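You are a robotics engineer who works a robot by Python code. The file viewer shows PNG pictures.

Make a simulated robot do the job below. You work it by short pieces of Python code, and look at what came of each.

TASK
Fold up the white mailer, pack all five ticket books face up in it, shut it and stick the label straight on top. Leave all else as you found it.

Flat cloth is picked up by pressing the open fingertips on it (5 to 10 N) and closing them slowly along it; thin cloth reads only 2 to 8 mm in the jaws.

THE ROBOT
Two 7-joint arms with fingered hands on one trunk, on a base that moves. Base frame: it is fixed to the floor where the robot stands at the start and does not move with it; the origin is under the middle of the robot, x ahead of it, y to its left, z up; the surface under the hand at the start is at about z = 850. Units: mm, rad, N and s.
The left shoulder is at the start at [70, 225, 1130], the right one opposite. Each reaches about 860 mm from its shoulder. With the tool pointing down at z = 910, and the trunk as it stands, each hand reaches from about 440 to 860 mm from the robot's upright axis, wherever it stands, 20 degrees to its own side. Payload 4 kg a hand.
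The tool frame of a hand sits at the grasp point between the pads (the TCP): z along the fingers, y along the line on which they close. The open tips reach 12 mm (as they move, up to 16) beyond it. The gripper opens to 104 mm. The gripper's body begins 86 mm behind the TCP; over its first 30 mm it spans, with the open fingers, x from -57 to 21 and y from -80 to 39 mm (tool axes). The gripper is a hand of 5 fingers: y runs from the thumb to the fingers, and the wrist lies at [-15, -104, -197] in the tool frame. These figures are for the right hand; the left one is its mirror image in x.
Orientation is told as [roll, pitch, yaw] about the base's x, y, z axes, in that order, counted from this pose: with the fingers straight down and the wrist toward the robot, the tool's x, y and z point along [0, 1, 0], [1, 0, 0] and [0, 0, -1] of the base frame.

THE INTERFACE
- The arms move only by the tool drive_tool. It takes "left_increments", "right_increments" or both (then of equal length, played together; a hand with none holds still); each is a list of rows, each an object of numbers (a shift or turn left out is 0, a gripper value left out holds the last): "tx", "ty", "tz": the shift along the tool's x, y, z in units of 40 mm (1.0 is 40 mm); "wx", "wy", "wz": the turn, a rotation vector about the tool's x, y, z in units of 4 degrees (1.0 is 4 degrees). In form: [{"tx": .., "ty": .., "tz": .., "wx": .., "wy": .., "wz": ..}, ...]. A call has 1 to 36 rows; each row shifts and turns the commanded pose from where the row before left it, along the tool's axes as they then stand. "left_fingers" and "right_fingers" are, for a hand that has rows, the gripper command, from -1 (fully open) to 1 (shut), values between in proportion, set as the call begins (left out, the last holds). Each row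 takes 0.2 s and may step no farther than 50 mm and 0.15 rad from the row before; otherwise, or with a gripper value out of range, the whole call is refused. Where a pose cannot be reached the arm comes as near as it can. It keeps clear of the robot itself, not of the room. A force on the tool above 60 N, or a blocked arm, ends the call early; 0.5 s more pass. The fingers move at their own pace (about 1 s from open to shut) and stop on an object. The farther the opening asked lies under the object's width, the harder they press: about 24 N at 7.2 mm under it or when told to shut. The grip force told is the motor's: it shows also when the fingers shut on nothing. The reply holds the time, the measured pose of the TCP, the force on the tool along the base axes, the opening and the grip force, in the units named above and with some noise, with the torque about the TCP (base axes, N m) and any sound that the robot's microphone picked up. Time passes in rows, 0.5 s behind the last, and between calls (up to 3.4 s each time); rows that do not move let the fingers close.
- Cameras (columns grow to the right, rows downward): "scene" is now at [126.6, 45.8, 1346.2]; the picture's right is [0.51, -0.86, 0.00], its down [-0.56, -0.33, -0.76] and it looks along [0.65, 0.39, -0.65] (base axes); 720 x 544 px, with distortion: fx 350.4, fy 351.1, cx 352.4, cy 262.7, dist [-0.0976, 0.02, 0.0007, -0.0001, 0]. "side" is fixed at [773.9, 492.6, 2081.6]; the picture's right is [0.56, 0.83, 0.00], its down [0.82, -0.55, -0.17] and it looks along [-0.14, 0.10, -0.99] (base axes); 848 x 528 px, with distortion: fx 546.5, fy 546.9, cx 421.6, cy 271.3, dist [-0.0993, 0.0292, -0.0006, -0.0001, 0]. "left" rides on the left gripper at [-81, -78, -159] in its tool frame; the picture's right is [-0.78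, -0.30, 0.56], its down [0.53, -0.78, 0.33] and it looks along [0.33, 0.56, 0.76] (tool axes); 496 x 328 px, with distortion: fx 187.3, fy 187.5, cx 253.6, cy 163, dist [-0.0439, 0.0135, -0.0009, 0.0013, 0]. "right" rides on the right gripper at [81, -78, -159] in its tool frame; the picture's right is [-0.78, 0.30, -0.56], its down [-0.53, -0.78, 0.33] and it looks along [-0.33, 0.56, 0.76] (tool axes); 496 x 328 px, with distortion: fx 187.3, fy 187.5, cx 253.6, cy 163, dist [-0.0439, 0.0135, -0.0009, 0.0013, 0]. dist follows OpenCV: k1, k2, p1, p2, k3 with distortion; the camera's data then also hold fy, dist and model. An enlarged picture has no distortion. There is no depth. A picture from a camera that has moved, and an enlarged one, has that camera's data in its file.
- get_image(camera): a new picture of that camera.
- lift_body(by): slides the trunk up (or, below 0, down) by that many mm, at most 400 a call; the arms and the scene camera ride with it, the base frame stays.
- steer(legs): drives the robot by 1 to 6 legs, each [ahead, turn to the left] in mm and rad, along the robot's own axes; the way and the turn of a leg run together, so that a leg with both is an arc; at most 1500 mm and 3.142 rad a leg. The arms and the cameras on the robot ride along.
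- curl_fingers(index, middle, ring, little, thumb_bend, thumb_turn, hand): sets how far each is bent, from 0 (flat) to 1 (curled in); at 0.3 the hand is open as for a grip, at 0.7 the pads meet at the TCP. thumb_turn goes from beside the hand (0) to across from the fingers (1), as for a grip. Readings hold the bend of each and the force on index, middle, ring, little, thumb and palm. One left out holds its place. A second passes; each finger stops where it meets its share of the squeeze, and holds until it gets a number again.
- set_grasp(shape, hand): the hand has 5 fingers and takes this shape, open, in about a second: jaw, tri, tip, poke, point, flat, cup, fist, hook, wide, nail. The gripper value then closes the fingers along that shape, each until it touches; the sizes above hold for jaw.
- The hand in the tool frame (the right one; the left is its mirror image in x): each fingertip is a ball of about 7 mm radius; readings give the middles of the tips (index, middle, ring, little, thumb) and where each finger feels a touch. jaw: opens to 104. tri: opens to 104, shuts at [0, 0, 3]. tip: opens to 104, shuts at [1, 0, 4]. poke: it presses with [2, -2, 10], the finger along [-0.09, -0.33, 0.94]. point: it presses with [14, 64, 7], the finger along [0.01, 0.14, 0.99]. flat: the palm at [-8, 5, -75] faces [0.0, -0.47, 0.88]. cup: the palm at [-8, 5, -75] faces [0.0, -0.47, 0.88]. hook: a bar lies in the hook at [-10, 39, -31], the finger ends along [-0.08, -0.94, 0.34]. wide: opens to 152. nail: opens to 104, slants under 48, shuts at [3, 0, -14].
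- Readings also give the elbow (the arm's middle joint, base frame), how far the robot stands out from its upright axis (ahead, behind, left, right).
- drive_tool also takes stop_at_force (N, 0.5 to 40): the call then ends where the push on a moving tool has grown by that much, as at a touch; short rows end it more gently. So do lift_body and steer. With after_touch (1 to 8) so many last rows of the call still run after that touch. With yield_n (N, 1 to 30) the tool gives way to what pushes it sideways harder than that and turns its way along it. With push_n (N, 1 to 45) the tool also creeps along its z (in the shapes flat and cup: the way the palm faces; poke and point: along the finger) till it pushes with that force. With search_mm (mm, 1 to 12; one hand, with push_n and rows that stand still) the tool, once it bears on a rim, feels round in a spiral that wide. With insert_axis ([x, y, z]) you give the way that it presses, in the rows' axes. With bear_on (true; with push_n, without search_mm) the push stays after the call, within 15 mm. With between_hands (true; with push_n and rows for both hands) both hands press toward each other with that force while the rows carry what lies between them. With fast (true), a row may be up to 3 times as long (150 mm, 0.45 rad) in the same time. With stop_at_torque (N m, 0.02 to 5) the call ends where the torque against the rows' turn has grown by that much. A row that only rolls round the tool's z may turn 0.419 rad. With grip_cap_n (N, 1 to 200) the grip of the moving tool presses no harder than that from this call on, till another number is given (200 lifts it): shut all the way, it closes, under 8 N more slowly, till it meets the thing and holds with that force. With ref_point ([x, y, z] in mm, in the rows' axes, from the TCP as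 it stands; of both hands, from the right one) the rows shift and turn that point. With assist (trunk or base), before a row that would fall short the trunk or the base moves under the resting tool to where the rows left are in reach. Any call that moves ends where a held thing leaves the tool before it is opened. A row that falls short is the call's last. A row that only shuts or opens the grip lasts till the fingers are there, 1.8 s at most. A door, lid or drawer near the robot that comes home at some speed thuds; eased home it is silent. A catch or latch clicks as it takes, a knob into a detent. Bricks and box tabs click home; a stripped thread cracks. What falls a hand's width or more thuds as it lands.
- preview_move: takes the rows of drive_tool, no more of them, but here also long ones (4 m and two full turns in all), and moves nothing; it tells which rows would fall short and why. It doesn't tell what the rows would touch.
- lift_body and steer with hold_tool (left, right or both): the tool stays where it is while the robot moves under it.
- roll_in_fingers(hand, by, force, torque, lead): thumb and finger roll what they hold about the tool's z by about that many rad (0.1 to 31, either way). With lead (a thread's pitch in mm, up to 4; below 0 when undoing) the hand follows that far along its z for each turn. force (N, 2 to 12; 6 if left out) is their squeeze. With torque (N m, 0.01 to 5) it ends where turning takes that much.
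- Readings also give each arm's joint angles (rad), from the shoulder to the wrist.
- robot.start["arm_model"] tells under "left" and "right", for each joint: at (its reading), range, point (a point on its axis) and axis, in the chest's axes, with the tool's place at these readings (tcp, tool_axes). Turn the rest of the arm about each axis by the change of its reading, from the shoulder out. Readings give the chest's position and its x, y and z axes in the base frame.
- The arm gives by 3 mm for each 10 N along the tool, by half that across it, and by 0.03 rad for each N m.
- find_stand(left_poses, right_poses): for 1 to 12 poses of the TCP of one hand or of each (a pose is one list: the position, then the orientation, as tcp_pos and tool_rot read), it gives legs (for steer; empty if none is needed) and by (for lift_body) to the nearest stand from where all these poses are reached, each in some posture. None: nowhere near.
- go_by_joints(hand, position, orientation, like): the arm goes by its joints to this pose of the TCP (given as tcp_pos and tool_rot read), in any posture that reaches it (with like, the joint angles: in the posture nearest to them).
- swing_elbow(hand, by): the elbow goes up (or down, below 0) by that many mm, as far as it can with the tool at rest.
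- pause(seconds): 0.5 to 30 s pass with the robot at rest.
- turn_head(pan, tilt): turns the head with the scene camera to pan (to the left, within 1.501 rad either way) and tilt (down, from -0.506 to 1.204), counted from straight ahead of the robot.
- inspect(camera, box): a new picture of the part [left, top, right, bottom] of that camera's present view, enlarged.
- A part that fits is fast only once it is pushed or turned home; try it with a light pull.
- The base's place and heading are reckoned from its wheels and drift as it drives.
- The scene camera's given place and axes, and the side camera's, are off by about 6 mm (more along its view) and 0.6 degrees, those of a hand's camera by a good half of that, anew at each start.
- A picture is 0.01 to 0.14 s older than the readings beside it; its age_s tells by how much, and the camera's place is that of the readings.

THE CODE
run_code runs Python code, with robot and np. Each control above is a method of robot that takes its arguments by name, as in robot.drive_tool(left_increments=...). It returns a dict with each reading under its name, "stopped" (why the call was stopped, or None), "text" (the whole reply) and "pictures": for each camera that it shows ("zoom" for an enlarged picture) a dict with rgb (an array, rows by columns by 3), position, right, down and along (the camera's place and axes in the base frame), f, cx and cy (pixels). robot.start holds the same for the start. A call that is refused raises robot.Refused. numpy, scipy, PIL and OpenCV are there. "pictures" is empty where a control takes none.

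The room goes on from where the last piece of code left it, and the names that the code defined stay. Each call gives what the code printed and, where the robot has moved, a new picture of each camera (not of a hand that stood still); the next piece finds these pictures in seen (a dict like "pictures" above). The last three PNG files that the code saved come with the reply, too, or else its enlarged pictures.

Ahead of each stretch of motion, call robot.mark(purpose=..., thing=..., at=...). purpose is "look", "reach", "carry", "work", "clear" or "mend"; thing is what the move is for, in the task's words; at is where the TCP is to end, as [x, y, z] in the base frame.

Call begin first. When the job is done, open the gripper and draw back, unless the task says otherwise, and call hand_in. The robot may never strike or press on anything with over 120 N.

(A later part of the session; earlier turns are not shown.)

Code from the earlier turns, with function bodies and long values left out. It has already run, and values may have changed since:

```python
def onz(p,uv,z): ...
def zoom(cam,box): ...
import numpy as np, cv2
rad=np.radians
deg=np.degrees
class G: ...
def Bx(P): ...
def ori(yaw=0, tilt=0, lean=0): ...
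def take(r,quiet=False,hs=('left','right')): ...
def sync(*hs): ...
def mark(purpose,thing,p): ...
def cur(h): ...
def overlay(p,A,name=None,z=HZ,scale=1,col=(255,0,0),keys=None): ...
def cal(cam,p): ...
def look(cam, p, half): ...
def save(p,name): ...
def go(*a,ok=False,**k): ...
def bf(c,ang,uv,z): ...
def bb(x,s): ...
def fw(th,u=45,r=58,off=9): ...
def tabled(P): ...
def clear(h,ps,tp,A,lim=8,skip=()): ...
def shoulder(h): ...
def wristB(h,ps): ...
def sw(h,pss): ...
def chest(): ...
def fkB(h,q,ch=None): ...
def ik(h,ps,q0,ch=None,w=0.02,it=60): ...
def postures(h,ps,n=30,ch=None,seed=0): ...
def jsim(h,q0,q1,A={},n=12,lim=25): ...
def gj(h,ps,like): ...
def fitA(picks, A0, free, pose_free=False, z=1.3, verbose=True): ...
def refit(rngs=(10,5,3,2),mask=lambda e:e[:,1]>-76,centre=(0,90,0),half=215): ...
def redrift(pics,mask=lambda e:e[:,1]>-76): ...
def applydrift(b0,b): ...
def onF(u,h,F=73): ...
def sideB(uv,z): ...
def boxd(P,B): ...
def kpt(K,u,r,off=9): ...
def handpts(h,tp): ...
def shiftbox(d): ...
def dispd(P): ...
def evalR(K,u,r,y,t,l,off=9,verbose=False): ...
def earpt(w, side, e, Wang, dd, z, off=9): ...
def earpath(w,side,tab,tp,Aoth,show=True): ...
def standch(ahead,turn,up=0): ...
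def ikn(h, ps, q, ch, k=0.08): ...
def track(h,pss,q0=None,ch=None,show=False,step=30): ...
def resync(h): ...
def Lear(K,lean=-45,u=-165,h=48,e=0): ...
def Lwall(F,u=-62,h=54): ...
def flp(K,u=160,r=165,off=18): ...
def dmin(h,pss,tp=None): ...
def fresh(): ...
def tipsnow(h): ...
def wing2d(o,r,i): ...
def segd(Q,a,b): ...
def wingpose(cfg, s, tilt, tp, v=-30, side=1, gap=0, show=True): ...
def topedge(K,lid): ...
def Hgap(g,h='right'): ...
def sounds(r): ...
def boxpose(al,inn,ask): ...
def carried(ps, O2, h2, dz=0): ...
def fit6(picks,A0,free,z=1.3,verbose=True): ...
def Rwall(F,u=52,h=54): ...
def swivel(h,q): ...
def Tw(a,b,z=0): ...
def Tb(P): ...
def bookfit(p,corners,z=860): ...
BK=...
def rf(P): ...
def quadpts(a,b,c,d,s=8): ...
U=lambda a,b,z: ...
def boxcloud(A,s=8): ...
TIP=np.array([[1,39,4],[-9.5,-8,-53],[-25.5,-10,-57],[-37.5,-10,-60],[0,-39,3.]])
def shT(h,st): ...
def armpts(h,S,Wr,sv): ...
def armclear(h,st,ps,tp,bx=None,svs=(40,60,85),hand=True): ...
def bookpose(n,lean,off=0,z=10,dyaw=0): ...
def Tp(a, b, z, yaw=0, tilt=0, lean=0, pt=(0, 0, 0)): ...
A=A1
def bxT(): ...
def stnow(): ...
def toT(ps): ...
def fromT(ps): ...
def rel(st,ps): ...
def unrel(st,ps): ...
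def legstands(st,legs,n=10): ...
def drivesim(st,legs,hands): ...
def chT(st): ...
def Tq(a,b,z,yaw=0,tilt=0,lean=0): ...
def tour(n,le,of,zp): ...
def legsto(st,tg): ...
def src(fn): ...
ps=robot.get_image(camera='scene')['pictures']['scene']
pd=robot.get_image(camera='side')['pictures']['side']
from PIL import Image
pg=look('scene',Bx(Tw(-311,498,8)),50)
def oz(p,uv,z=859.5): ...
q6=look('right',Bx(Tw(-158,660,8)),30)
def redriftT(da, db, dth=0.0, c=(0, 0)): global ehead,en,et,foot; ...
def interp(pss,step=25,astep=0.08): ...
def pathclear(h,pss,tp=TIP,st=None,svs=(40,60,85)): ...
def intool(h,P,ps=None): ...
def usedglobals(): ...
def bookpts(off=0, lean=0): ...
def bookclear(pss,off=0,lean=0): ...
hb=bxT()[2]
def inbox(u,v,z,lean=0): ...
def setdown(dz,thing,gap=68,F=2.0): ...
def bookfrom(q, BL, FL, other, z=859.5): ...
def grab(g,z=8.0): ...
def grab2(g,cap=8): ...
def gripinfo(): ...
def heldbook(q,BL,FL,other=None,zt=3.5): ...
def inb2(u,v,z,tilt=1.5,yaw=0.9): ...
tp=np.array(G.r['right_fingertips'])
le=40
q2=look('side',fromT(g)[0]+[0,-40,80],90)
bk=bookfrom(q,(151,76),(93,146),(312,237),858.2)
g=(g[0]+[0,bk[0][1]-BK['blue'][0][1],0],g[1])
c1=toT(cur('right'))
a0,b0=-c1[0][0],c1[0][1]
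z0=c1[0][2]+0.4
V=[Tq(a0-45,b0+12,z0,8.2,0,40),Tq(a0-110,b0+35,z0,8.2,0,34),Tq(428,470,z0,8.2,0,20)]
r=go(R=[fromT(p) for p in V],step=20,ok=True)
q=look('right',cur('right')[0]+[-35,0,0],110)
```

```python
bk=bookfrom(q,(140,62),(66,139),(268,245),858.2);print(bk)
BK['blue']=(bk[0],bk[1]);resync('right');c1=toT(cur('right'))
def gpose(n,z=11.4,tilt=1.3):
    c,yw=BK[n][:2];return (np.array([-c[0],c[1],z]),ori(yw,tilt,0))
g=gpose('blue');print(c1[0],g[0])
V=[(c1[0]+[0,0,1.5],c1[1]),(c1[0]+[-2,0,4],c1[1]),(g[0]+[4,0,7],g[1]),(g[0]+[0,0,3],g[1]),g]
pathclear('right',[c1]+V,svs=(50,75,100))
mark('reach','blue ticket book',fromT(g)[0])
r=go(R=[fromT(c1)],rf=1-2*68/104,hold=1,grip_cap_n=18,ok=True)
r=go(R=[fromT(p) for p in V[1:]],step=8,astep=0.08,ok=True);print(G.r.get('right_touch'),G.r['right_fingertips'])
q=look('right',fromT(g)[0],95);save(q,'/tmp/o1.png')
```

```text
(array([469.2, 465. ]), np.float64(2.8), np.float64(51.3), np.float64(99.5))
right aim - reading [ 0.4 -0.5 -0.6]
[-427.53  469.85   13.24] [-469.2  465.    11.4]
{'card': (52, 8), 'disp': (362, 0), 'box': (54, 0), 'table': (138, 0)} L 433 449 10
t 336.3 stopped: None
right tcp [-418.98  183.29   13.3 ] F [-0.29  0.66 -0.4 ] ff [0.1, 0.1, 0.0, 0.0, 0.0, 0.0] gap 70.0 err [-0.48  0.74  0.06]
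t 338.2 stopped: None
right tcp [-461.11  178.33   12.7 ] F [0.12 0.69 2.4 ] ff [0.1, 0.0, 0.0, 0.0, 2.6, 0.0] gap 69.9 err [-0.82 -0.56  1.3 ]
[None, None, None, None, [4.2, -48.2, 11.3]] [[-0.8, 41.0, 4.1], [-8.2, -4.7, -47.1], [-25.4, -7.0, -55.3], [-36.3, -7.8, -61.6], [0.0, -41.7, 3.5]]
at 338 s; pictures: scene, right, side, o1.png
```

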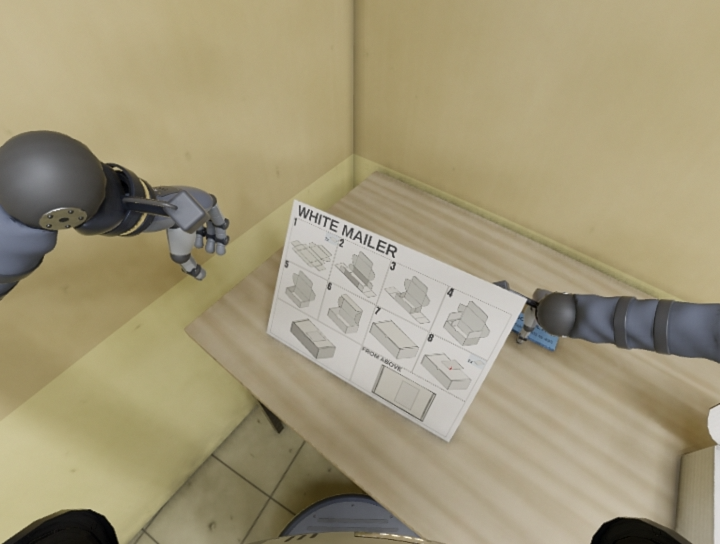

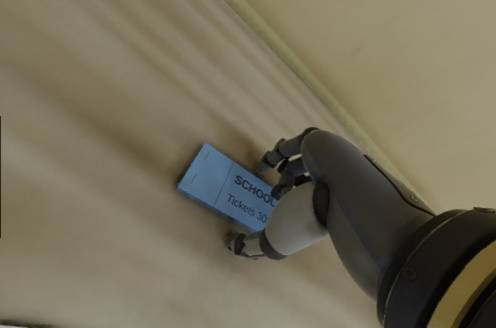

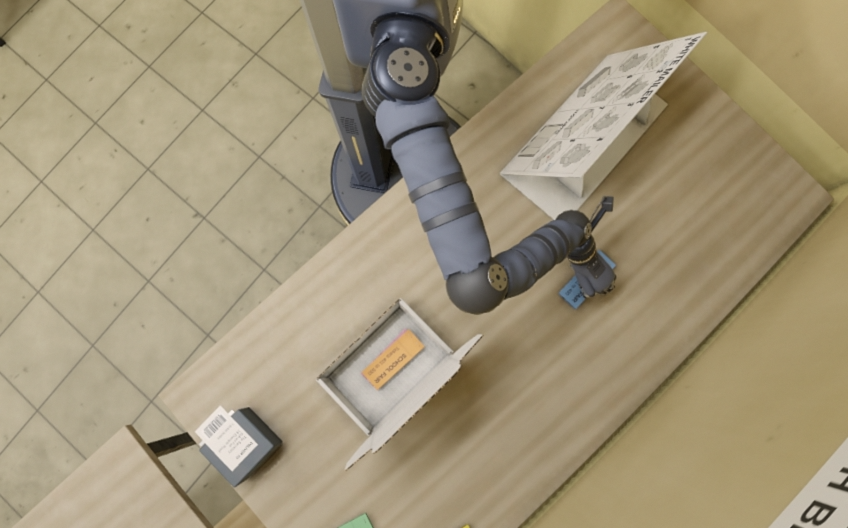

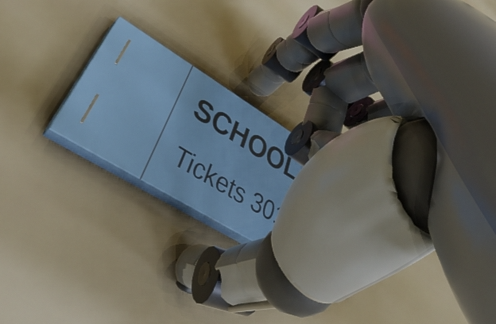

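```python
r=go(R=[cur('right')],rf=1,hold=9,ok=True);gripinfo();print(G.r['right_gripper_force'])
if G.r['right_gripper_force']>14 and G.r['right_tcp_pos'][2]<863.6:
    mark('carry','blue ticket book',(-20,-3,33))
    c1=toT(cur('right'))
    r=go(R=[fromT((c1[0]+[0,0,8],c1[1])),fromT((c1[0]+[8,-3,18],c1[1]))],step=7,ok=True);gripinfo()
q=look('right',cur('right')[0],95);save(q,'/tmp/o1.png')
q2=look('side',(0,0,40),90);save(q2,'/tmp/o2.png')
```

```text
t 341.5 stopped: None
right tcp [-461.29  177.86   12.6 ] F [ 0.39 -0.07  2.3 ] ff [17.7, 0.1, 0.0, 0.1, 20.7, 0.0] gap 42.2 err [-1.01 -1.04  1.2 ]
0 [ 0.6 24.5  4.5] [0.4, 20.2, 4.5] down from centre 0.1
4 [  0.1 -35.9   2.7] [-0.5, -33.4, 3.9] down from centre 1.1
18.0
t 342.8 stopped: None
right tcp [-453.3   175.41   28.2 ] F [ 0.33  1.26 -0.6 ] ff [17.9, 0.0, 0.0, 0.0, 17.8, 0.0] gap 42.2 err [-0.92 -0.25 -1.2 ]
0 [ 0.6 24.5  4.5] [0.4, 20.2, 3.9] down from centre -0.5
4 [  0.1 -35.9   2.7] [0.1, -32.4, 3.1] down from centre 0.3
at 343 s; pictures: scene, right, side, o1.png, o2.png
```

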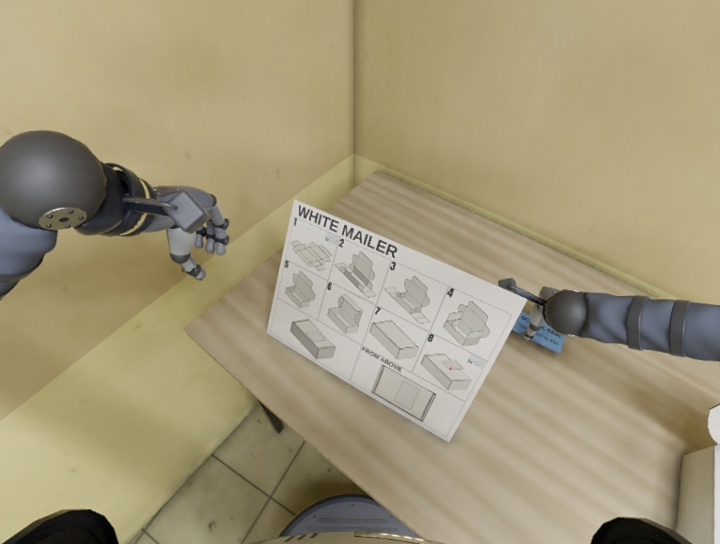

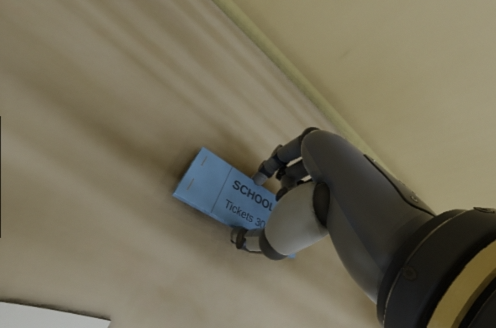

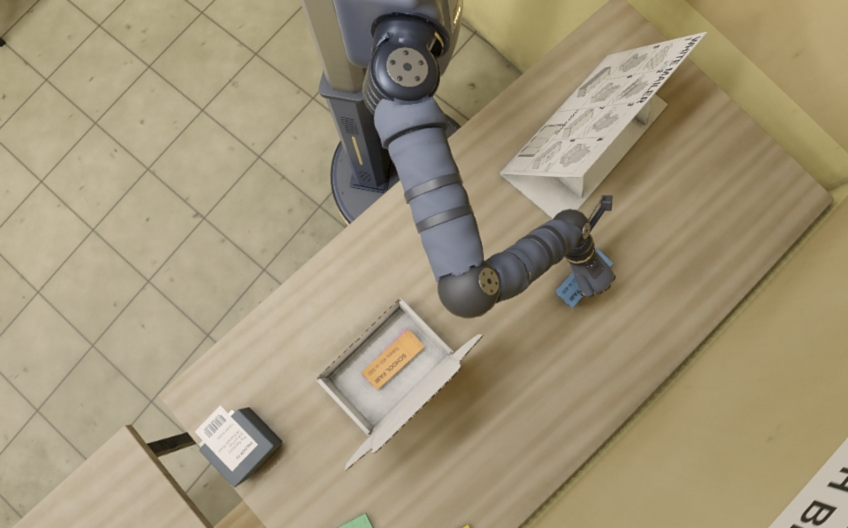

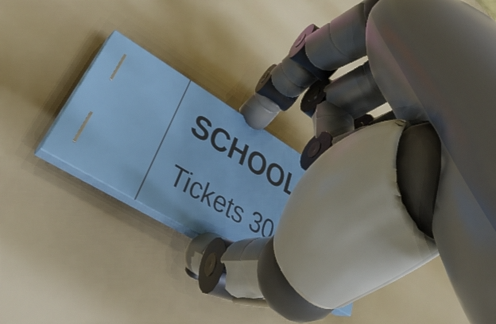

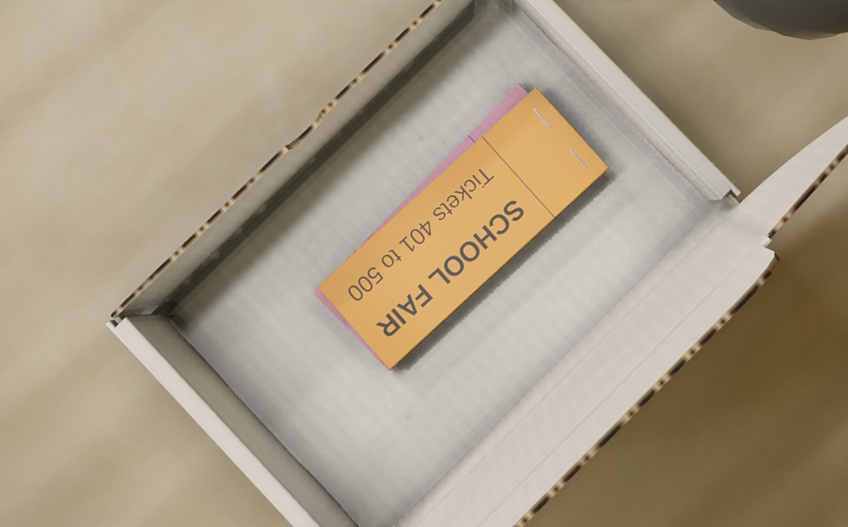

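```python
bx_,by_=heldbook(q,(116,30),(35,152),(136,198));print(bx_,by_)
u_,v_=-21+bx_,-3.5-by_
V=[Tq(385,425,46,2.5,1.3),Tq(290,330,96,2.2,1.3),Tq(200,294,112,2,1.3),inb2(-44,v_-3,113,1.3,0.3),inb2(u_-1,v_,96,1.3,0.3),inb2(u_,v_,60,1.3,0.3),inb2(u_,v_,38,1.3,0.3)]
c1=toT(cur('right'));tp=np.array(G.r['right_fingertips'])
pathclear('right',[c1]+V[:3],tp);bookclear([c1]+V[:-2],0,0)
assert abs(bx_)<8 and abs(by_)<10
r=go(R=[fromT(p) for p in V],step=28);gripinfo()
setdown(10,'blue ticket book',gap=76)
q=look('right',cur('right')[0],110);save(q,'/tmp/o1.png')
```

```text
[[ 68.3  19.7   3.5]
 [ 69.8 -33.5   3.5]
 [ 33.9 -31.7   3.5]]
-0.423439028620038 -6.907883981450308
{'card': (48, 3), 'disp': (342, 7), 'box': (43, 12), 'table': (114, 3)} L 267 424 15
book-box (18, 402, 43) book-card (85, 4) 46
t 347.5 stopped: None
right tcp [-21.28   4.34  38.1 ] F [-0.06 -0.9  -0.8 ] ff [17.8, 0.0, 0.0, 0.1, 17.8, 0.1] gap 42.1 err [0.14 0.93 0.1 ]
0 [ 0.6 24.5  4.5] [0.0, 21.1, 4.2] down from centre -0.2
4 [ -1.  -36.1   3.1] [-1.8, -30.4, 3.4] down from centre 0.1
t 348.6 stopped: stopped in row 2 (right hand): the force on the tool changed by as much as was asked; the commanded pose now lies on the row's line, as far along as the tool got
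right tcp [-22.67   3.37  34.1 ] F [-0.43 -0.13 -0.6 ] ff [17.7, 0.0, 0.1, 0.0, 18.0, 0.0] gap 42.1 err [-1.25 -0.04  6.1 ]
right aim - reading [ 0.9  0.3 -0.2]
touch z [-21.78   3.7   33.87] [-0.2, 0.4, -0.6]
t 350.4 stopped: None
right tcp [-21.21   3.61  33.4 ] F [-0.12 -0.08 -0.1 ] ff [0.1, 0.0, 0.1, 0.0, 0.0, 0.1] gap 76.8 err [ 0.57 -0.09 -0.97]
[[-1.5, 43.9, 3.9], [-9.0, -3.1, -46.5], [-24.9, -6.8, -56.1], [-36.5, -8.9, -62.2], [0.7, -46.9, 3.1]]
at 350 s; pictures: scene, right, side, o1.png
```

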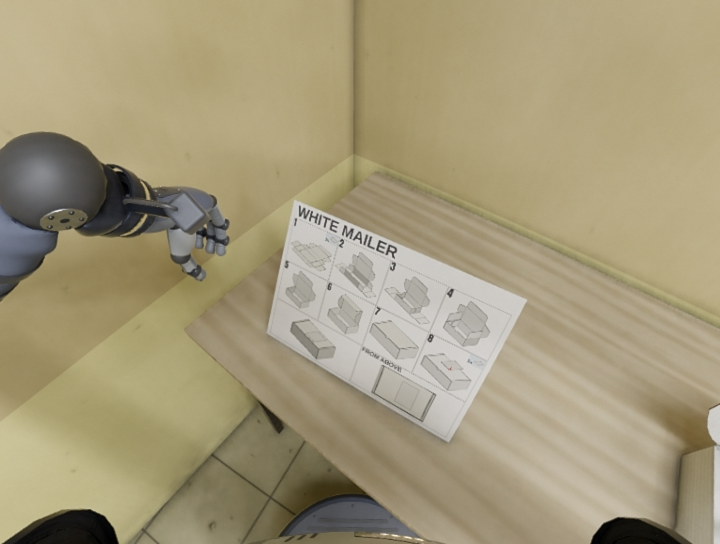

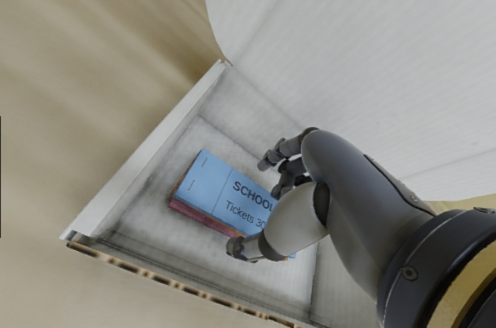

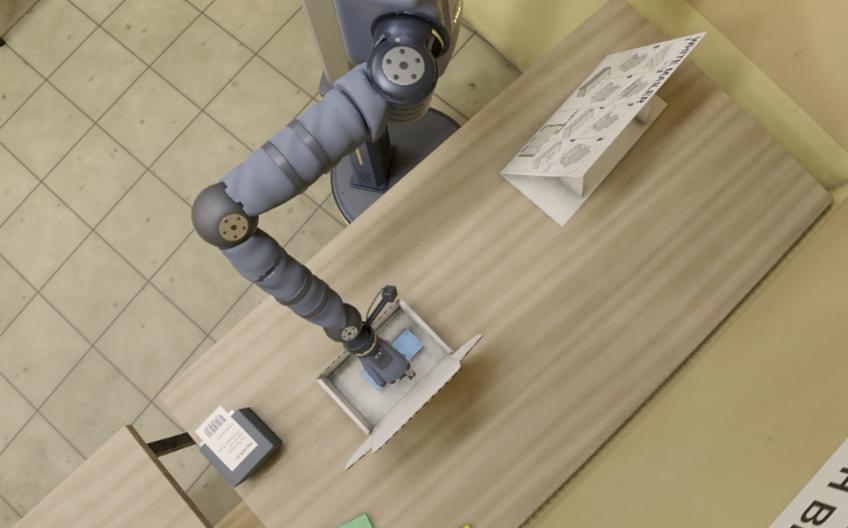

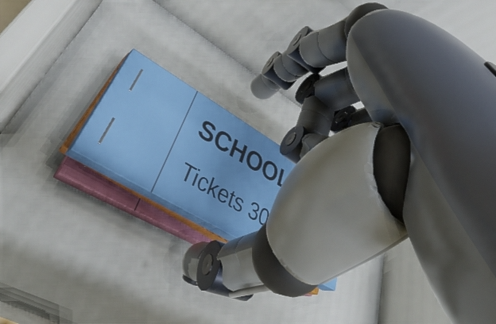

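```python
def h2(uv): return ((uv[0]+.5)/2-.5,(uv[1]+.5)/2-.5)
for uv in ((358,171),(429,296),(489,150),(700,492),(413,47)): print(uv,Tb(onz(q6,np.array(h2(uv)),858.2)).round(1))
for uv in ((129,72),(112,124)): print('old scene',Tb(onz(pg,np.array(uv,float),858.2)+[0,-5.36,0]).round(1))
pso=cal('scene',ps)
for uv in ((457,408),(503,407)): print('leg foot',Tb(onz(pso,np.array(uv,float),0)).round())
print('leg top',Tb(onz(pso,np.array((520,302.)),820)).round())
for z_ in (100,150,200,250): print('shelf corner',z_,Tb(onz(pso,np.array((459,330.)),z_)).round())
```

```text
(358, 171) [-90.5 661.9   8.2]
(429, 296) [-123.6  652.2    8.2]
(489, 150) [-136.3  695.5    8.2]
(700, 492) [-236.9  671.7    8.2]
(413, 47) [-101.6  699.8    8.2]
old scene [-241.6  678.7    8.2]
old scene [-227.4  628.8    8.2]
leg foot [-386.   56. -850.]
leg foot [-572.   62. -850.]
leg top [-312.   -5.  -30.]
shelf corner 100 [-413.  350. -750.]
shelf corner 150 [-397.  321. -700.]
shelf corner 200 [-381.  291. -650.]
shelf corner 250 [-364.  262. -600.]
at 350 s; pictures: none, as the robot has not moved
```

```python
BK['yellow']=(np.array([-165.,669.]),-14.5)
res=[]
tgts={'g':gpose('green'),'y':gpose('yellow'),'y2':(gpose('yellow')[0]+[60,-60,30],gpose('yellow')[1]),'m':Tq(-290,380,85,-6),'m2':Tq(-200,294,112,1),'b':inb2(-21,3,42)}
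for a_ in (-60,-30,0,30,60):
  for b_ in (-120,-150,-180):
    for hd in (20,28,36,45):
      for z_ in (455,):
        s=(a_,b_,hd,z_);o={k:armclear('right',s,p,TIP,bxT(),(55,75,95)) for k,p in tgts.items()}
        Ls=[v['L'] for v in o.values()];bxc=min(o[k]['box'] for k in('g','y','y2'));dc=min(v['disp'] for v in o.values())
        res.append((s,min(Ls),max(Ls),bxc,dc,[o[k]['L'] for k in o]))
for x in res:
    if x[1]>262 and x[2]<612: print(x)
```

```text
((60, -180, 36, 455), 270, 609, -11, 64, [508, 609, 554, 382, 270, 299])
((60, -180, 45, 455), 275, 596, -16, 64, [508, 596, 545, 388, 275, 279])
at 350 s; pictures: none, as the robot has not moved
```

```python
for s in [(0,-125,20,455),(0,-125,28,455),(-30,-140,28,455),(-60,-150,28,455),(-60,-150,36,455),(-90,-160,36,455),(-60,-150,20,455),(-60,-120,20,455),(-90,-160,28,480),(-120,-170,36,480),(-120,-170,45,480)]:
    print(s,(shT('right',s)*[-1,1,1]).round())
    print('   L',[armclear('right',s,p,TIP,bxT())['L'] for p in tgts.values()])
    for sv in (55,75,95,110):
        print('   sv',sv,'box',[armclear('right',s,p,TIP,bxT(),(sv,),hand=False)['box'] for p in tgts.values()],'disp',min(armclear('right',s,p,TIP,bxT(),(sv,))['disp'] for p in tgts.values()))
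```

```text
(0, -125, 20, 455) [-187.   18.  455.]
   L [465, 598, 530, 328, 228, 340]
   sv 55 box [82, 8, 43, 146, 192, 102] disp 64
   sv 75 box [82, 29, 57, 146, 192, 113] disp 64
   sv 95 box [82, 46, 63, 146, 192, 94] disp 64
   sv 110 box [82, 56, 67, 146, 192, 84] disp 64
(0, -125, 28, 455) [-166.   42.  455.]
   L [451, 575, 510, 317, 214, 316]
   sv 55 box [82, 8, 42, 146, 192, 102] disp 64
   sv 75 box [82, 32, 57, 146, 192, 101] disp 64
   sv 95 box [82, 51, 64, 146, 192, 79] disp 64
   sv 110 box [82, 62, 68, 146, 192, 67] disp 64
(-30, -140, 28, 455) [-196.   27.  455.]
   L [455, 590, 521, 318, 220, 340]
   sv 55 box [82, 12, 45, 146, 192, 101] disp 64
   sv 75 box [82, 34, 58, 146, 192, 103] disp 64
   sv 95 box [82, 51, 65, 146, 192, 85] disp 64
   sv 110 box [82, 60, 69, 146, 192, 76] disp 64
(-60, -150, 28, 455) [-226.   17.  455.]
   L [458, 602, 530, 318, 226, 364]
   sv 55 box [82, 16, 49, 146, 192, 101] disp 64
   sv 75 box [82, 36, 60, 146, 192, 103] disp 64
   sv 95 box [82, 50, 66, 146, 192, 89] disp 64
   sv 110 box [82, 59, 69, 146, 192, 83] disp 64
(-60, -150, 36, 455) [-201.   39.  455.]
   L [445, 580, 511, 307, 211, 338]
   sv 55 box [82, 16, 47, 146, 192, 101] disp 64
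   sv 75 box [82, 39, 60, 146, 192, 92] disp 64
   sv 95 box [82, 55, 66, 146, 192, 76] disp 64
   sv 110 box [82, 65, 70, 146, 192, 69] disp 64
(-90, -160, 36, 455) [-231.   29.  455.]
   L [447, 592, 520, 307, 218, 362]
   sv 55 box [82, 20, 51, 146, 192, 100] disp 64
   sv 75 box [82, 41, 61, 146, 192, 93] disp 64
   sv 95 box [82, 55, 67, 146, 192, 81] disp 64
   sv 110 box [82, 64, 71, 146, 192, 76] disp 64
(-60, -150, 20, 455) [-247.   -7.  455.]
   L [475, 627, 554, 334, 248, 390]
   sv 55 box [82, 14, 49, 146, 192, 102] disp 64
   sv 75 box [82, 29, 59, 146, 192, 115] disp 64
   sv 95 box [82, 42, 65, 146, 192, 105] disp 64
   sv 110 box [82, 48, 68, 146, 192, 100] disp 64
(-60, -120, 20, 455) [-247.   23.  455.]
   L [450, 600, 527, 309, 224, 375]
   sv 55 box [82, 22, 53, 146, 192, 100] disp 64
   sv 75 box [82, 41, 62, 146, 192, 96] disp 64
   sv 95 box [82, 55, 68, 146, 192, 85] disp 64
   sv 110 box [82, 63, 71, 146, 192, 81] disp 64
(-90, -160, 28, 480) [-256.    7.  480.]
   L [476, 626, 552, 335, 253, 403]
   sv 55 box [82, 21, 52, 146, 192, 108] disp 64
   sv 75 box [82, 36, 61, 146, 192, 115] disp 64
   sv 95 box [82, 48, 67, 146, 192, 98] disp 64
   sv 110 box [82, 55, 70, 146, 192, 94] disp 64
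(-120, -170, 36, 480) [-261.   19.  480.]
   L [466, 616, 542, 325, 246, 401]
   sv 55 box [82, 25, 54, 146, 192, 108] disp 64
   sv 75 box [82, 42, 62, 146, 192, 106] disp 64
   sv 95 box [82, 53, 68, 146, 192, 91] disp 64
   sv 110 box [82, 61, 71, 146, 192, 87] disp 64
(-120, -170, 45, 480) [-230.   39.  480.]
   L [454, 594, 522, 315, 229, 372]
   sv 55 box [82, 24, 52, 146, 192, 108] disp 64
   sv 75 box [82, 44, 62, 146, 192, 96] disp 64
   sv 95 box [82, 58, 68, 146, 192, 78] disp 64
   sv 110 box [82, 68, 72, 146, 192, 73] disp 64
at 350 s; pictures: none, as the robot has not moved
```

```python
def tourR():
    gg=gpose('green');gy=gpose('yellow');up=lambda p,d:(p[0]+d,p[1])
    v=[Tq(-285,385,70,-8,1.3),Tq(-255,318,100,-4,1.3),Tq(-190,292,113,0,1.3),inb2(5,0,113),inb2(-19,3,98),inb2(-21,3,42)]
    return [up(gg,[0,0,25]),gg]+v+v[::-1][1:]+[Tq(-275,520,50,-12,1.3),up(gy,[0,0,25]),gy,Tq(-275,520,40,-12,1.3)]+v
st=stnow();print(st)
for S1 in [(-60,-130,38,535),(-40,-130,36,535),(-90,-140,45,545),(-30,-125,32,520)]:
    print('S1',S1,(shT('right',S1)*[-1,1,1]).round())
    trav=Tq(-305,450,352,-8)
    pathclear('right',[trav]+tourR(),TIP,S1,(60,80,100))
    s0=(st[0],st[1],st[2],S1[3]);tr0=unrel(s0,rel(S1,trav))
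    o,q_=track('right',[inb2(-21,3,113) and fromT(inb2(-21,3,113)),fromT(tr0)],ch=chT(s0));print(o,q_.round(2),tr0[0].round())
    o,q_=track('right',[fromT(p) for p in tourR()],q0=q_,ch=chT(S1));print(o)
```

```text
(np.float64(473.0068665473871), np.float64(-174.2790910007755), np.float64(36.23314972007991), 454.5999999999999)
S1 (-60, -130, 38, 535) [-194.   64.  535.]
{'card': (386, 41), 'disp': (18, 25), 'box': (-1, 87), 'table': (160, 15)} L 257 597 112
[(0, 3, 0.21), (0, 4, 0.23)] [ 0.71  2.27 -1.08  2.29  1.11 -0.77  1.34] [-210.  398.  352.]
[(0, 4, 0.85), (0, 4, 0.93), (0, 4, 0.42), (0, 4, 0.18), (0, 4, 0.07), (0, 4, 0.26), (0, 4, 0.36), (0, 4, 0.52), (0, 4, 0.36), (0, 4, 0.26), (0, 4, 0.07), (0, 1, 0.06), (0, 1, 0.32), (0, 1, 0.76), (0, 4, 0.95), (0, 4, 0.84), (0, 4, 0.86), (0, 4, 0.42), (0, 4, 0.18), (0, 4, 0.07), (0, 4, 0.26), (0, 4, 0.36), (0, 4, 0.52)]
S1 (-40, -130, 36, 535) [-181.   59.  535.]
{'card': (386, 41), 'disp': (18, 25), 'box': (-1, 87), 'table': (160, 15)} L 260 600 112
[(0, 3, 0.21), (0, 4, 0.26)] [ 0.72  2.25 -1.08  2.25  1.13 -0.76  1.28] [-210.  407.  352.]
[(0, 4, 0.88), (0, 4, 0.96), (0, 4, 0.44), (0, 4, 0.2), (0, 4, 0.08), (0, 4, 0.25), (0, 4, 0.34), (0, 4, 0.5), (0, 4, 0.34), (0, 4, 0.25), (0, 4, 0.08), (0, 1, 0.06), (0, 1, 0.34), (0, 1, 0.8), (0, 4, 0.92), (0, 4, 0.81), (0, 4, 0.89), (0, 4, 0.44), (0, 4, 0.2), (0, 4, 0.08), (0, 4, 0.25), (0, 4, 0.34), (0, 4, 0.5)]
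S1 (-90, -140, 45, 545) [-200.   69.  545.]
{'card': (386, 41), 'disp': (18, 25), 'box': (-1, 87), 'table': (160, 15)} L 264 599 112
[(0, 3, 0.17), (0, 2, 0.18)] [ 0.63  2.39 -1.18  2.31  1.02 -0.66  1.52] [-171.  376.  352.]
[(0, 7, 0.67), (0, 7, 0.69), (0, 4, 0.43), (0, 4, 0.19), (0, 4, 0.09), (0, 4, 0.3), (0, 6, 0.37), (0, 6, 0.55), (0, 4, 0.39), (0, 4, 0.3), (0, 4, 0.09), (0, 1, 0.06), (0, 1, 0.3), (0, 1, 0.73), (0, 4, 0.94), (0, 4, 0.82), (0, 4, 0.87), (0, 4, 0.43), (0, 4, 0.19), (0, 4, 0.09), (0, 4, 0.3), (0, 6, 0.38), (0, 6, 0.55)]
S1 (-30, -125, 32, 520) [-184.   54.  520.]
{'card': (386, 41), 'disp': (18, 25), 'box': (-1, 87), 'table': (160, 15)} L 250 597 112
[(0, 3, 0.26), (0, 4, 0.28)] [ 0.79  2.15 -1.    2.24  1.19 -0.89  1.18] [-241.  419.  352.]
[(0, 4, 0.85), (0, 4, 0.92), (0, 4, 0.41), (0, 4, 0.16), (0, 4, 0.04), (0, 4, 0.22), (0, 4, 0.31), (0, 4, 0.47), (0, 4, 0.31), (0, 4, 0.22), (0, 4, 0.04), (0, 1, 0.07), (0, 1, 0.36), (0, 4, 0.84), (0, 4, 0.94), (0, 4, 0.84), (0, 4, 0.86), (0, 4, 0.41), (0, 4, 0.16), (0, 4, 0.04), (0, 4, 0.22), (0, 4, 0.31), (0, 4, 0.47)]
at 350 s; pictures: none, as the robot has not moved
```

```python
def tourR():
    gg=gpose('green');gy=gpose('yellow');up=lambda p,d:(p[0]+d,p[1])
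    v=[Tq(-312,420,62,-8,1.3),Tq(-268,335,108,-3,1.3),Tq(-200,300,114,0,1.3),inb2(5,1,113),inb2(-19,3,98),inb2(-21,3,42)]
    return [up(gg,[0,0,25]),gg]+v+v[::-1][1:]+[Tq(-312,520,48,-12,1.3),Tq(-230,630,40,-14,1.3),up(gy,[0,0,25]),gy,Tq(-230,630,36,-14,1.3),Tq(-312,520,40,-12,1.3)]+v
S1=(-50,-130,37,542);trav=Tq(-320,450,356,-8)
T_=tourR();pathclear('right',[trav]+T_[:5],TIP,S1,(60,80,100));pathclear('right',T_[10:],TIP,S1,(60,80,100));pathclear('right',T_[12:19],TIP,S1,(60,80,100))
bookclear(T_[1:6]);bookclear(T_[16:23])
s0=(st[0],st[1],st[2],S1[3]);tr0=unrel(s0,rel(S1,trav));print(tr0[0].round())
lg=legsto(st,S1);lg=[[0,rad(85.2-st[2])],[-float(np.hypot(S1[0]-st[0],S1[1]-st[1])),0],[0,0]]
h1=deg(np.arctan2(st[0]-S1[0],st[1]-S1[1]));lg=[[0,round(rad(h1-st[2]),3)],[-round(float(np.hypot(S1[0]-st[0],S1[1]-st[1])),1),0],[0,round(rad(S1[2]-h1),3)]];print(h1,lg)
cl=toT(cur('left'));hands={'left':((cl[0]+[0,0,S1[3]-st[3]],cl[1]),G.r['left_fingertips']),'right':(tr0,TIP)}
drivesim(s0,lg,hands)
c1=toT(cur('right'));c2=(c1[0]+[0,0,S1[3]-st[3]],c1[1]);V=[inb2(-40,-15,170),Tq(130,310,290,-3),tr0]
pathclear('right',[c2]+V,TIP,s0,(60,80,100,120));track('right',[fromT(p) for p in V],ch=chT(s0),show=True)
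```

```text
{'card': (612, 28), 'disp': (31, 25), 'box': (19, 17), 'table': (160, 15)} L 269 486 29
{'card': (386, 63), 'disp': (31, 3), 'box': (22, 63), 'table': (160, 26)} L 267 603 64
{'card': (633, 15), 'disp': (100, 0), 'box': (26, 3), 'table': (160, 17)} L 399 603 28
book-box (22, 478, 39) book-card (444, 42) 43
book-box (22, 478, 58) book-card (444, 61) 62
[-195.  402.  356.]
94.83926616789248 [[0, np.float64(1.023)], [-524.9, 0], [0, np.float64(-1.009)]]
left L 267 {'card': (229, 0), 'disp': (668, 30), 'box': (381, 30), 'table': (338, 30)} ends [359.  91. 413.]
right L 313 {'card': (4, 10), 'disp': (191, 26), 'box': (15, 20), 'table': (269, 0)} ends [-320.  450.  356.]
stand [ -50. -130.   37.  542.]
{'card': (320, 15), 'disp': (261, 0), 'box': (30, 0), 'table': (267, 0)} L 290 434 17
[-40. -15. 170.] [ 1.22  2.37 -2.2   1.96 -0.12 -0.08  1.71] (0, 2, 0.19) elb [ -15. -315.  609.]
[-126.   14.  290.] [ 0.56  2.46 -1.59  2.33  0.03 -0.26  2.1 ] (0, 2, 0.11) elb [ -79. -254.  748.]
[-188.  108.  356.] [ 0.28  2.46 -1.02  2.25  0.97 -0.38  1.64] (0, 2, 0.11) elb [-122. -197.  781.]
at 350 s; pictures: none, as the robot has not moved
```

```python
trav=Tq(-285,495,360,-8);tr0=unrel(s0,rel(S1,trav));print(tr0[0].round())
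mark('clear','blue ticket book',cur('right')[0]+[0,0,87])
take(robot.lift_body(by=87.0),quiet=True);print(G.r['stopped'],stnow(),sounds(G.r));sync('left','right');resync('right')
V=[inb2(-60,-14,165),Tq(170,320,280,-3),tr0]
pathclear('right',[toT(cur('right'))]+V,TIP,stnow(),(60,80,100,120))
mark('reach','green ticket book',fromT(gpose('green'))[0])
r=go(R=[fromT(p) for p in V],step=38)
print(swivel('right',G.r['right_joint angles']),swivel('left',G.r['left_joint angles']),Tb(G.r['right_elbow']).round(),Tb(G.r['left_elbow']).round(),G.r['stands out'])
q2=look('side',(0,0,40),90);save(q2,'/tmp/o2.png')
```

```text
[-230.  448.  360.]
None (np.float64(473.0068665473871), np.float64(-174.2790910007755), np.float64(36.23314972007991), 544.8) []
right aim - reading [-0.8 -0.6  1.3]
{'card': (292, 12), 'disp': (261, 0), 'box': (30, 0), 'table': (268, 0)} L 273 436 18
t 354.7 stopped: None
right tcp [-221.35  154.53  357.4 ] F [ 0.98 -0.78  0.3 ] ff [0.1, 0.0, 0.0, 0.0, 0.0, 0.1] gap 76.8 err [-0.01 -0.08 -2.6 ]
(126, 344, [208.0, -274.0, 13.0], [-63.0, -279.0, 165.0]) (61, 268, [259.0, 5.0, 69.0], [183.0, 259.0, -94.0]) [ 65. 128. 706.] [1011. -257.  448.] [487.0, 270.0, 559.0, 622.0]
at 355 s; pictures: scene, right, left, side, o2.png
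```

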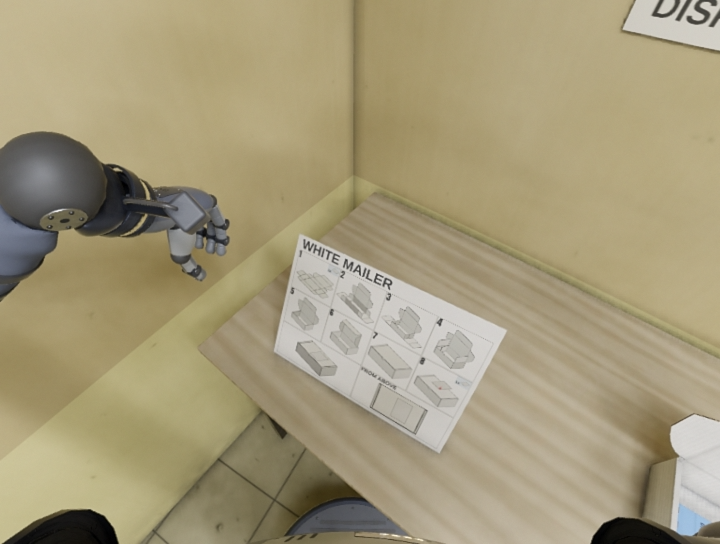

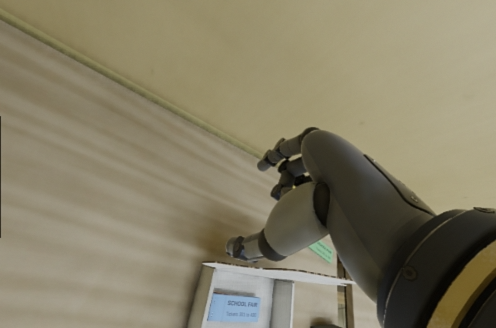

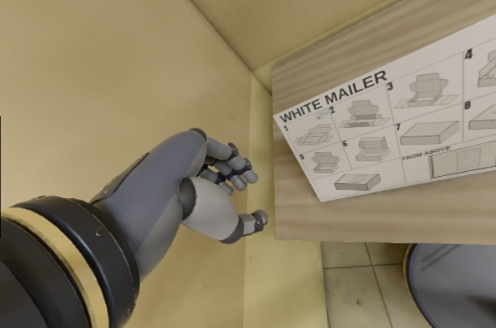

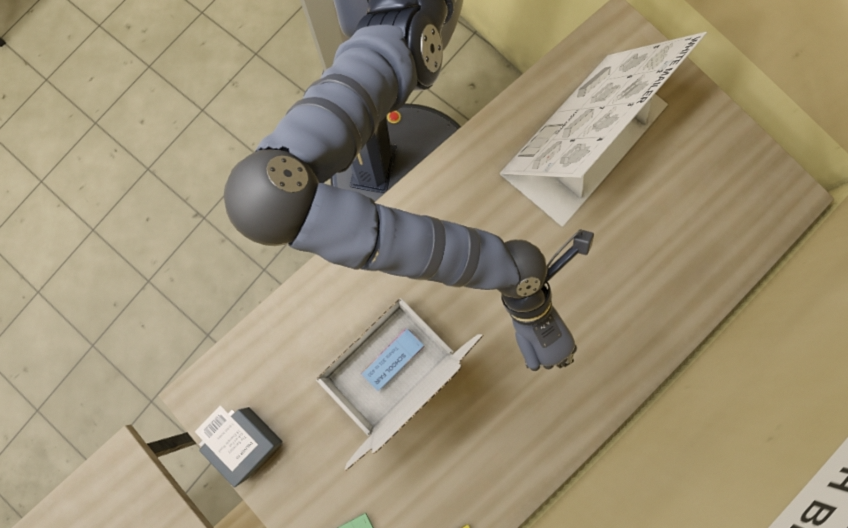

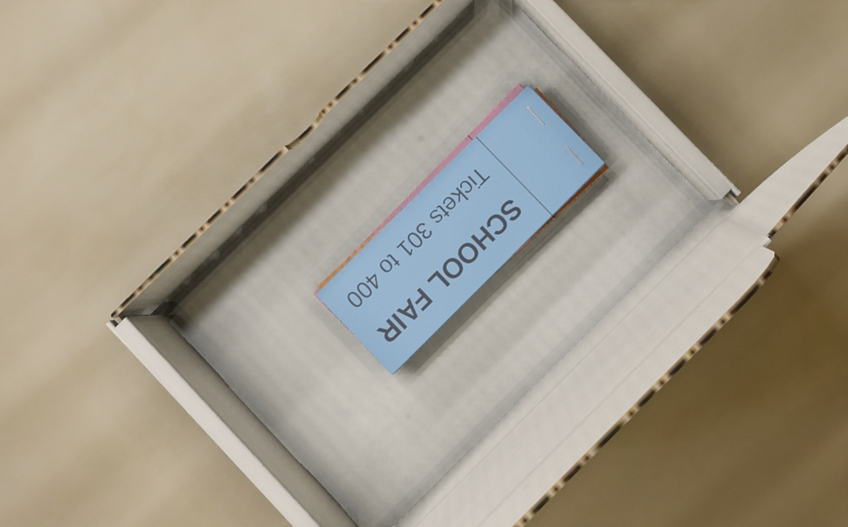

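```python
qq=cal('side',zoom('side',[270,0,480,230]));save(qq,'/tmp/o1.png')
Image.fromarray(pd['rgb'][0:290,60:360]).resize((900,870),Image.LANCZOS).save('/tmp/o2.png')
print({k:v for k,v in robot.start.items() if k not in('pictures','arm_model','text')}.keys())
```

```text
dict_keys(['stopped', 'time', 'left_tcp_pos', 'left_tool_rot', 'left_ft_force', 'left_moment', 'left_finger_gap', 'left_gripper_force', 'left_shape', 'left_bend', 'left_finger forces', 'left_fingertips', 'left_joint angles', 'left_elbow', 'right_tcp_pos', 'right_tool_rot', 'right_ft_force', 'right_moment', 'right_finger_gap', 'right_gripper_force', 'right_shape', 'right_bend', 'right_finger forces', 'right_fingertips', 'right_joint angles', 'right_elbow', 'trunk travel left (down, up)', 'robot x, y, heading', 'stands out', 'chest position', 'chest axes', 'head pan, tilt'])
at 355 s; pictures: o1.png, o2.png
```

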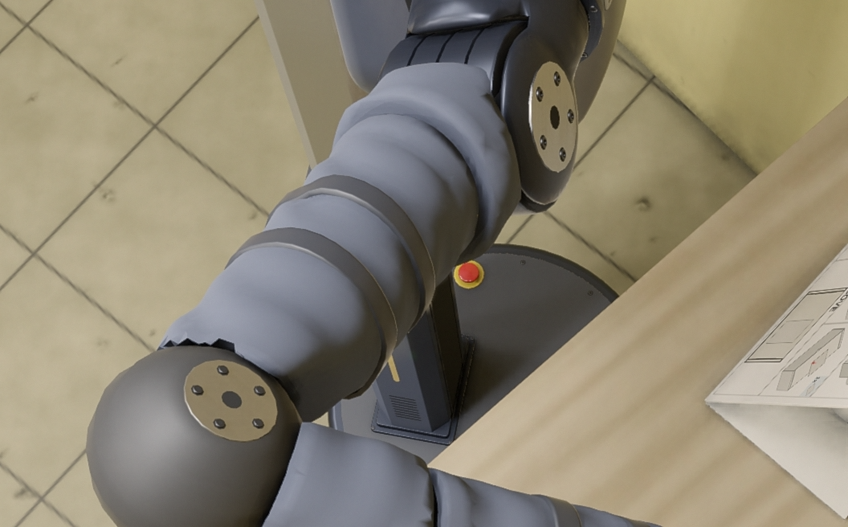

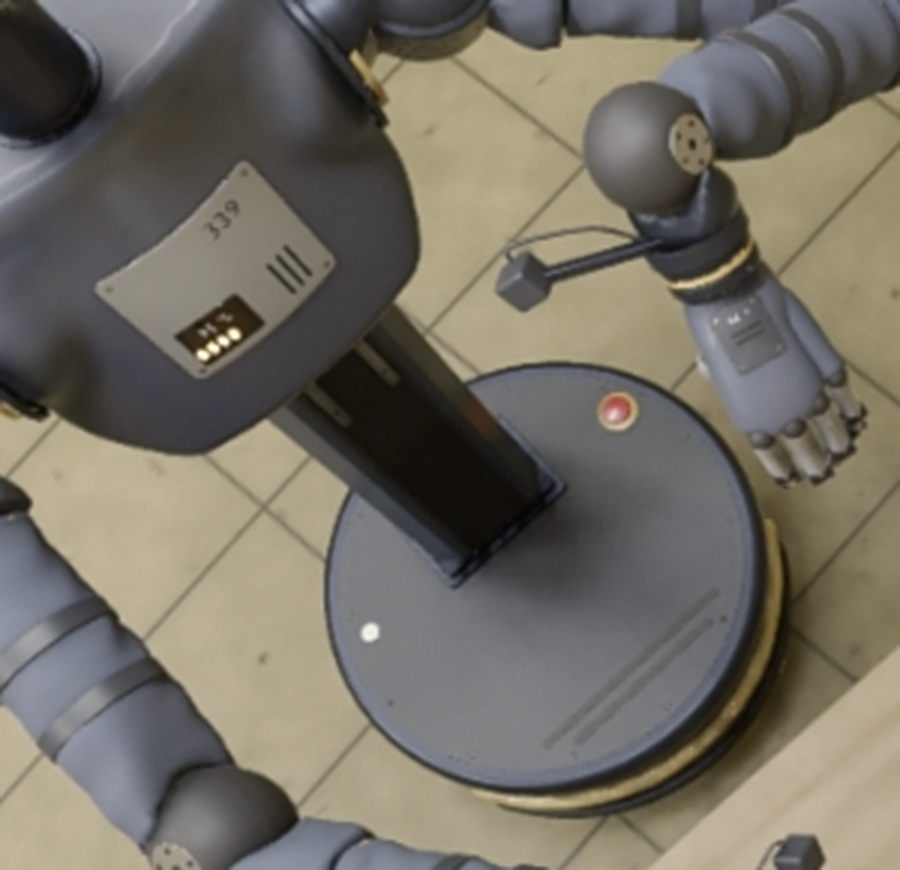

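```python
st=stnow();S1=(-70,-148,43,st[3])
print((shT('right',S1)*[-1,1,1]).round());pathclear('right',T_,TIP,S1,(70,90,110))
h1=deg(np.arctan2(st[0]-S1[0],st[1]-S1[1]));lg=[[0,round(rad(h1-st[2]),3)],[-round(float(np.hypot(S1[0]-st[0],S1[1]-st[1])),1),0],[0,round(rad(S1[2]-h1),3)]];print(h1,lg)
ss=[st]+legstands(st,lg);rp=rel(st,toT(cur('right')));rs=[armclear('right',s,unrel(s,rp),TIP,bxT(),(120,)) for s in ss];print({k:min(x[k] for x in rs) for k in rs[0]},unrel(ss[-1],rp)[0].round())
assert min(x['box'] for x in rs)>35 and min(x['card'] for x in rs)>35
r=take(robot.steer(legs=[[float(a),float(b)] for a,b in lg]),quiet=True);print(G.r['stopped'],stnow(),sounds(G.r))
sync('left','right')
```

```text
[-187.   57.  542.]
{'card': (386, 28), 'disp': (31, 12), 'box': (19, 4), 'table': (160, 2)} L 270 607 105
92.77069637236366 [[0, np.float64(0.987)], [-543.6, 0], [0, np.float64(-0.869)]]
{'L': 343, 'card': 102, 'disp': 333, 'table': 482, 'box': 76} [238. 498. 360.]
None (np.float64(-72.16935998909713), np.float64(-157.6173978263101), np.float64(42.592981246032046), 542.8) []
at 363 s; pictures: scene, right, left, side
```

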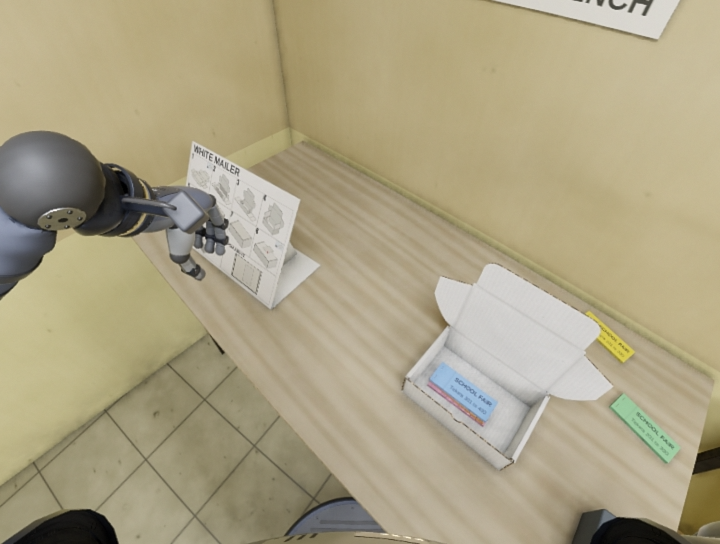

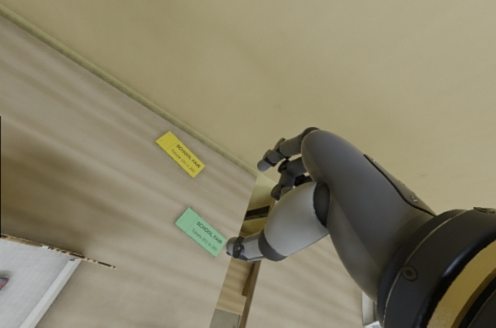

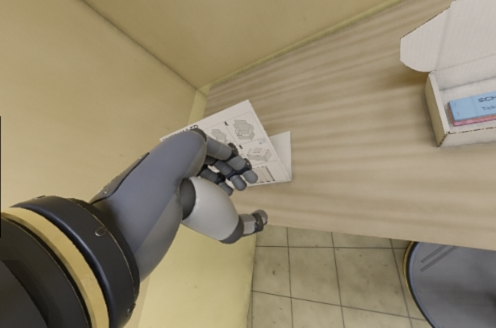

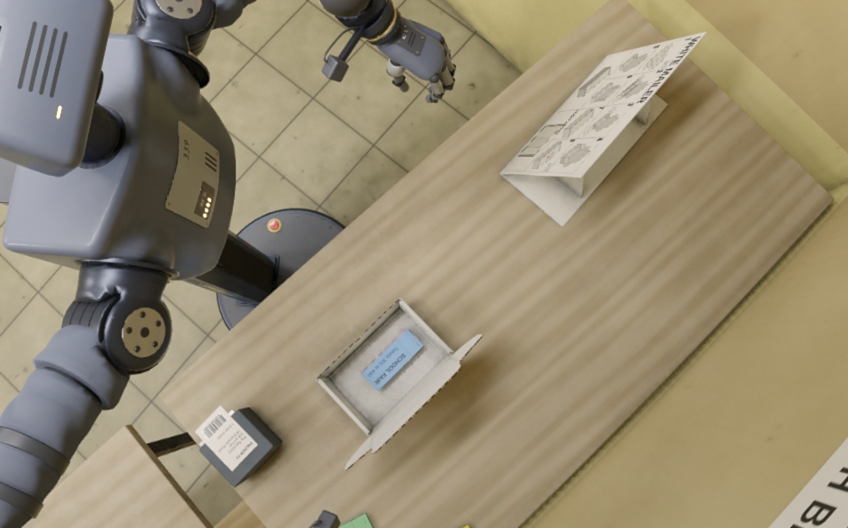

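```python
qa=look('scene',(0,20,80),170);overlay(qa,A,'/tmp/o1.png')
qb=look('right',Bx(Tw(-240,585,8)),70);Image.fromarray(qb['rgb']).resize((992,648),Image.LANCZOS).save('/tmp/o2.png')
qc=look('scene',Bx(Tw(-240,575,8)),95);save(qc,'/tmp/o3.png')
```

```text
at 363 s; pictures: o1.png, o2.png, o3.png
```

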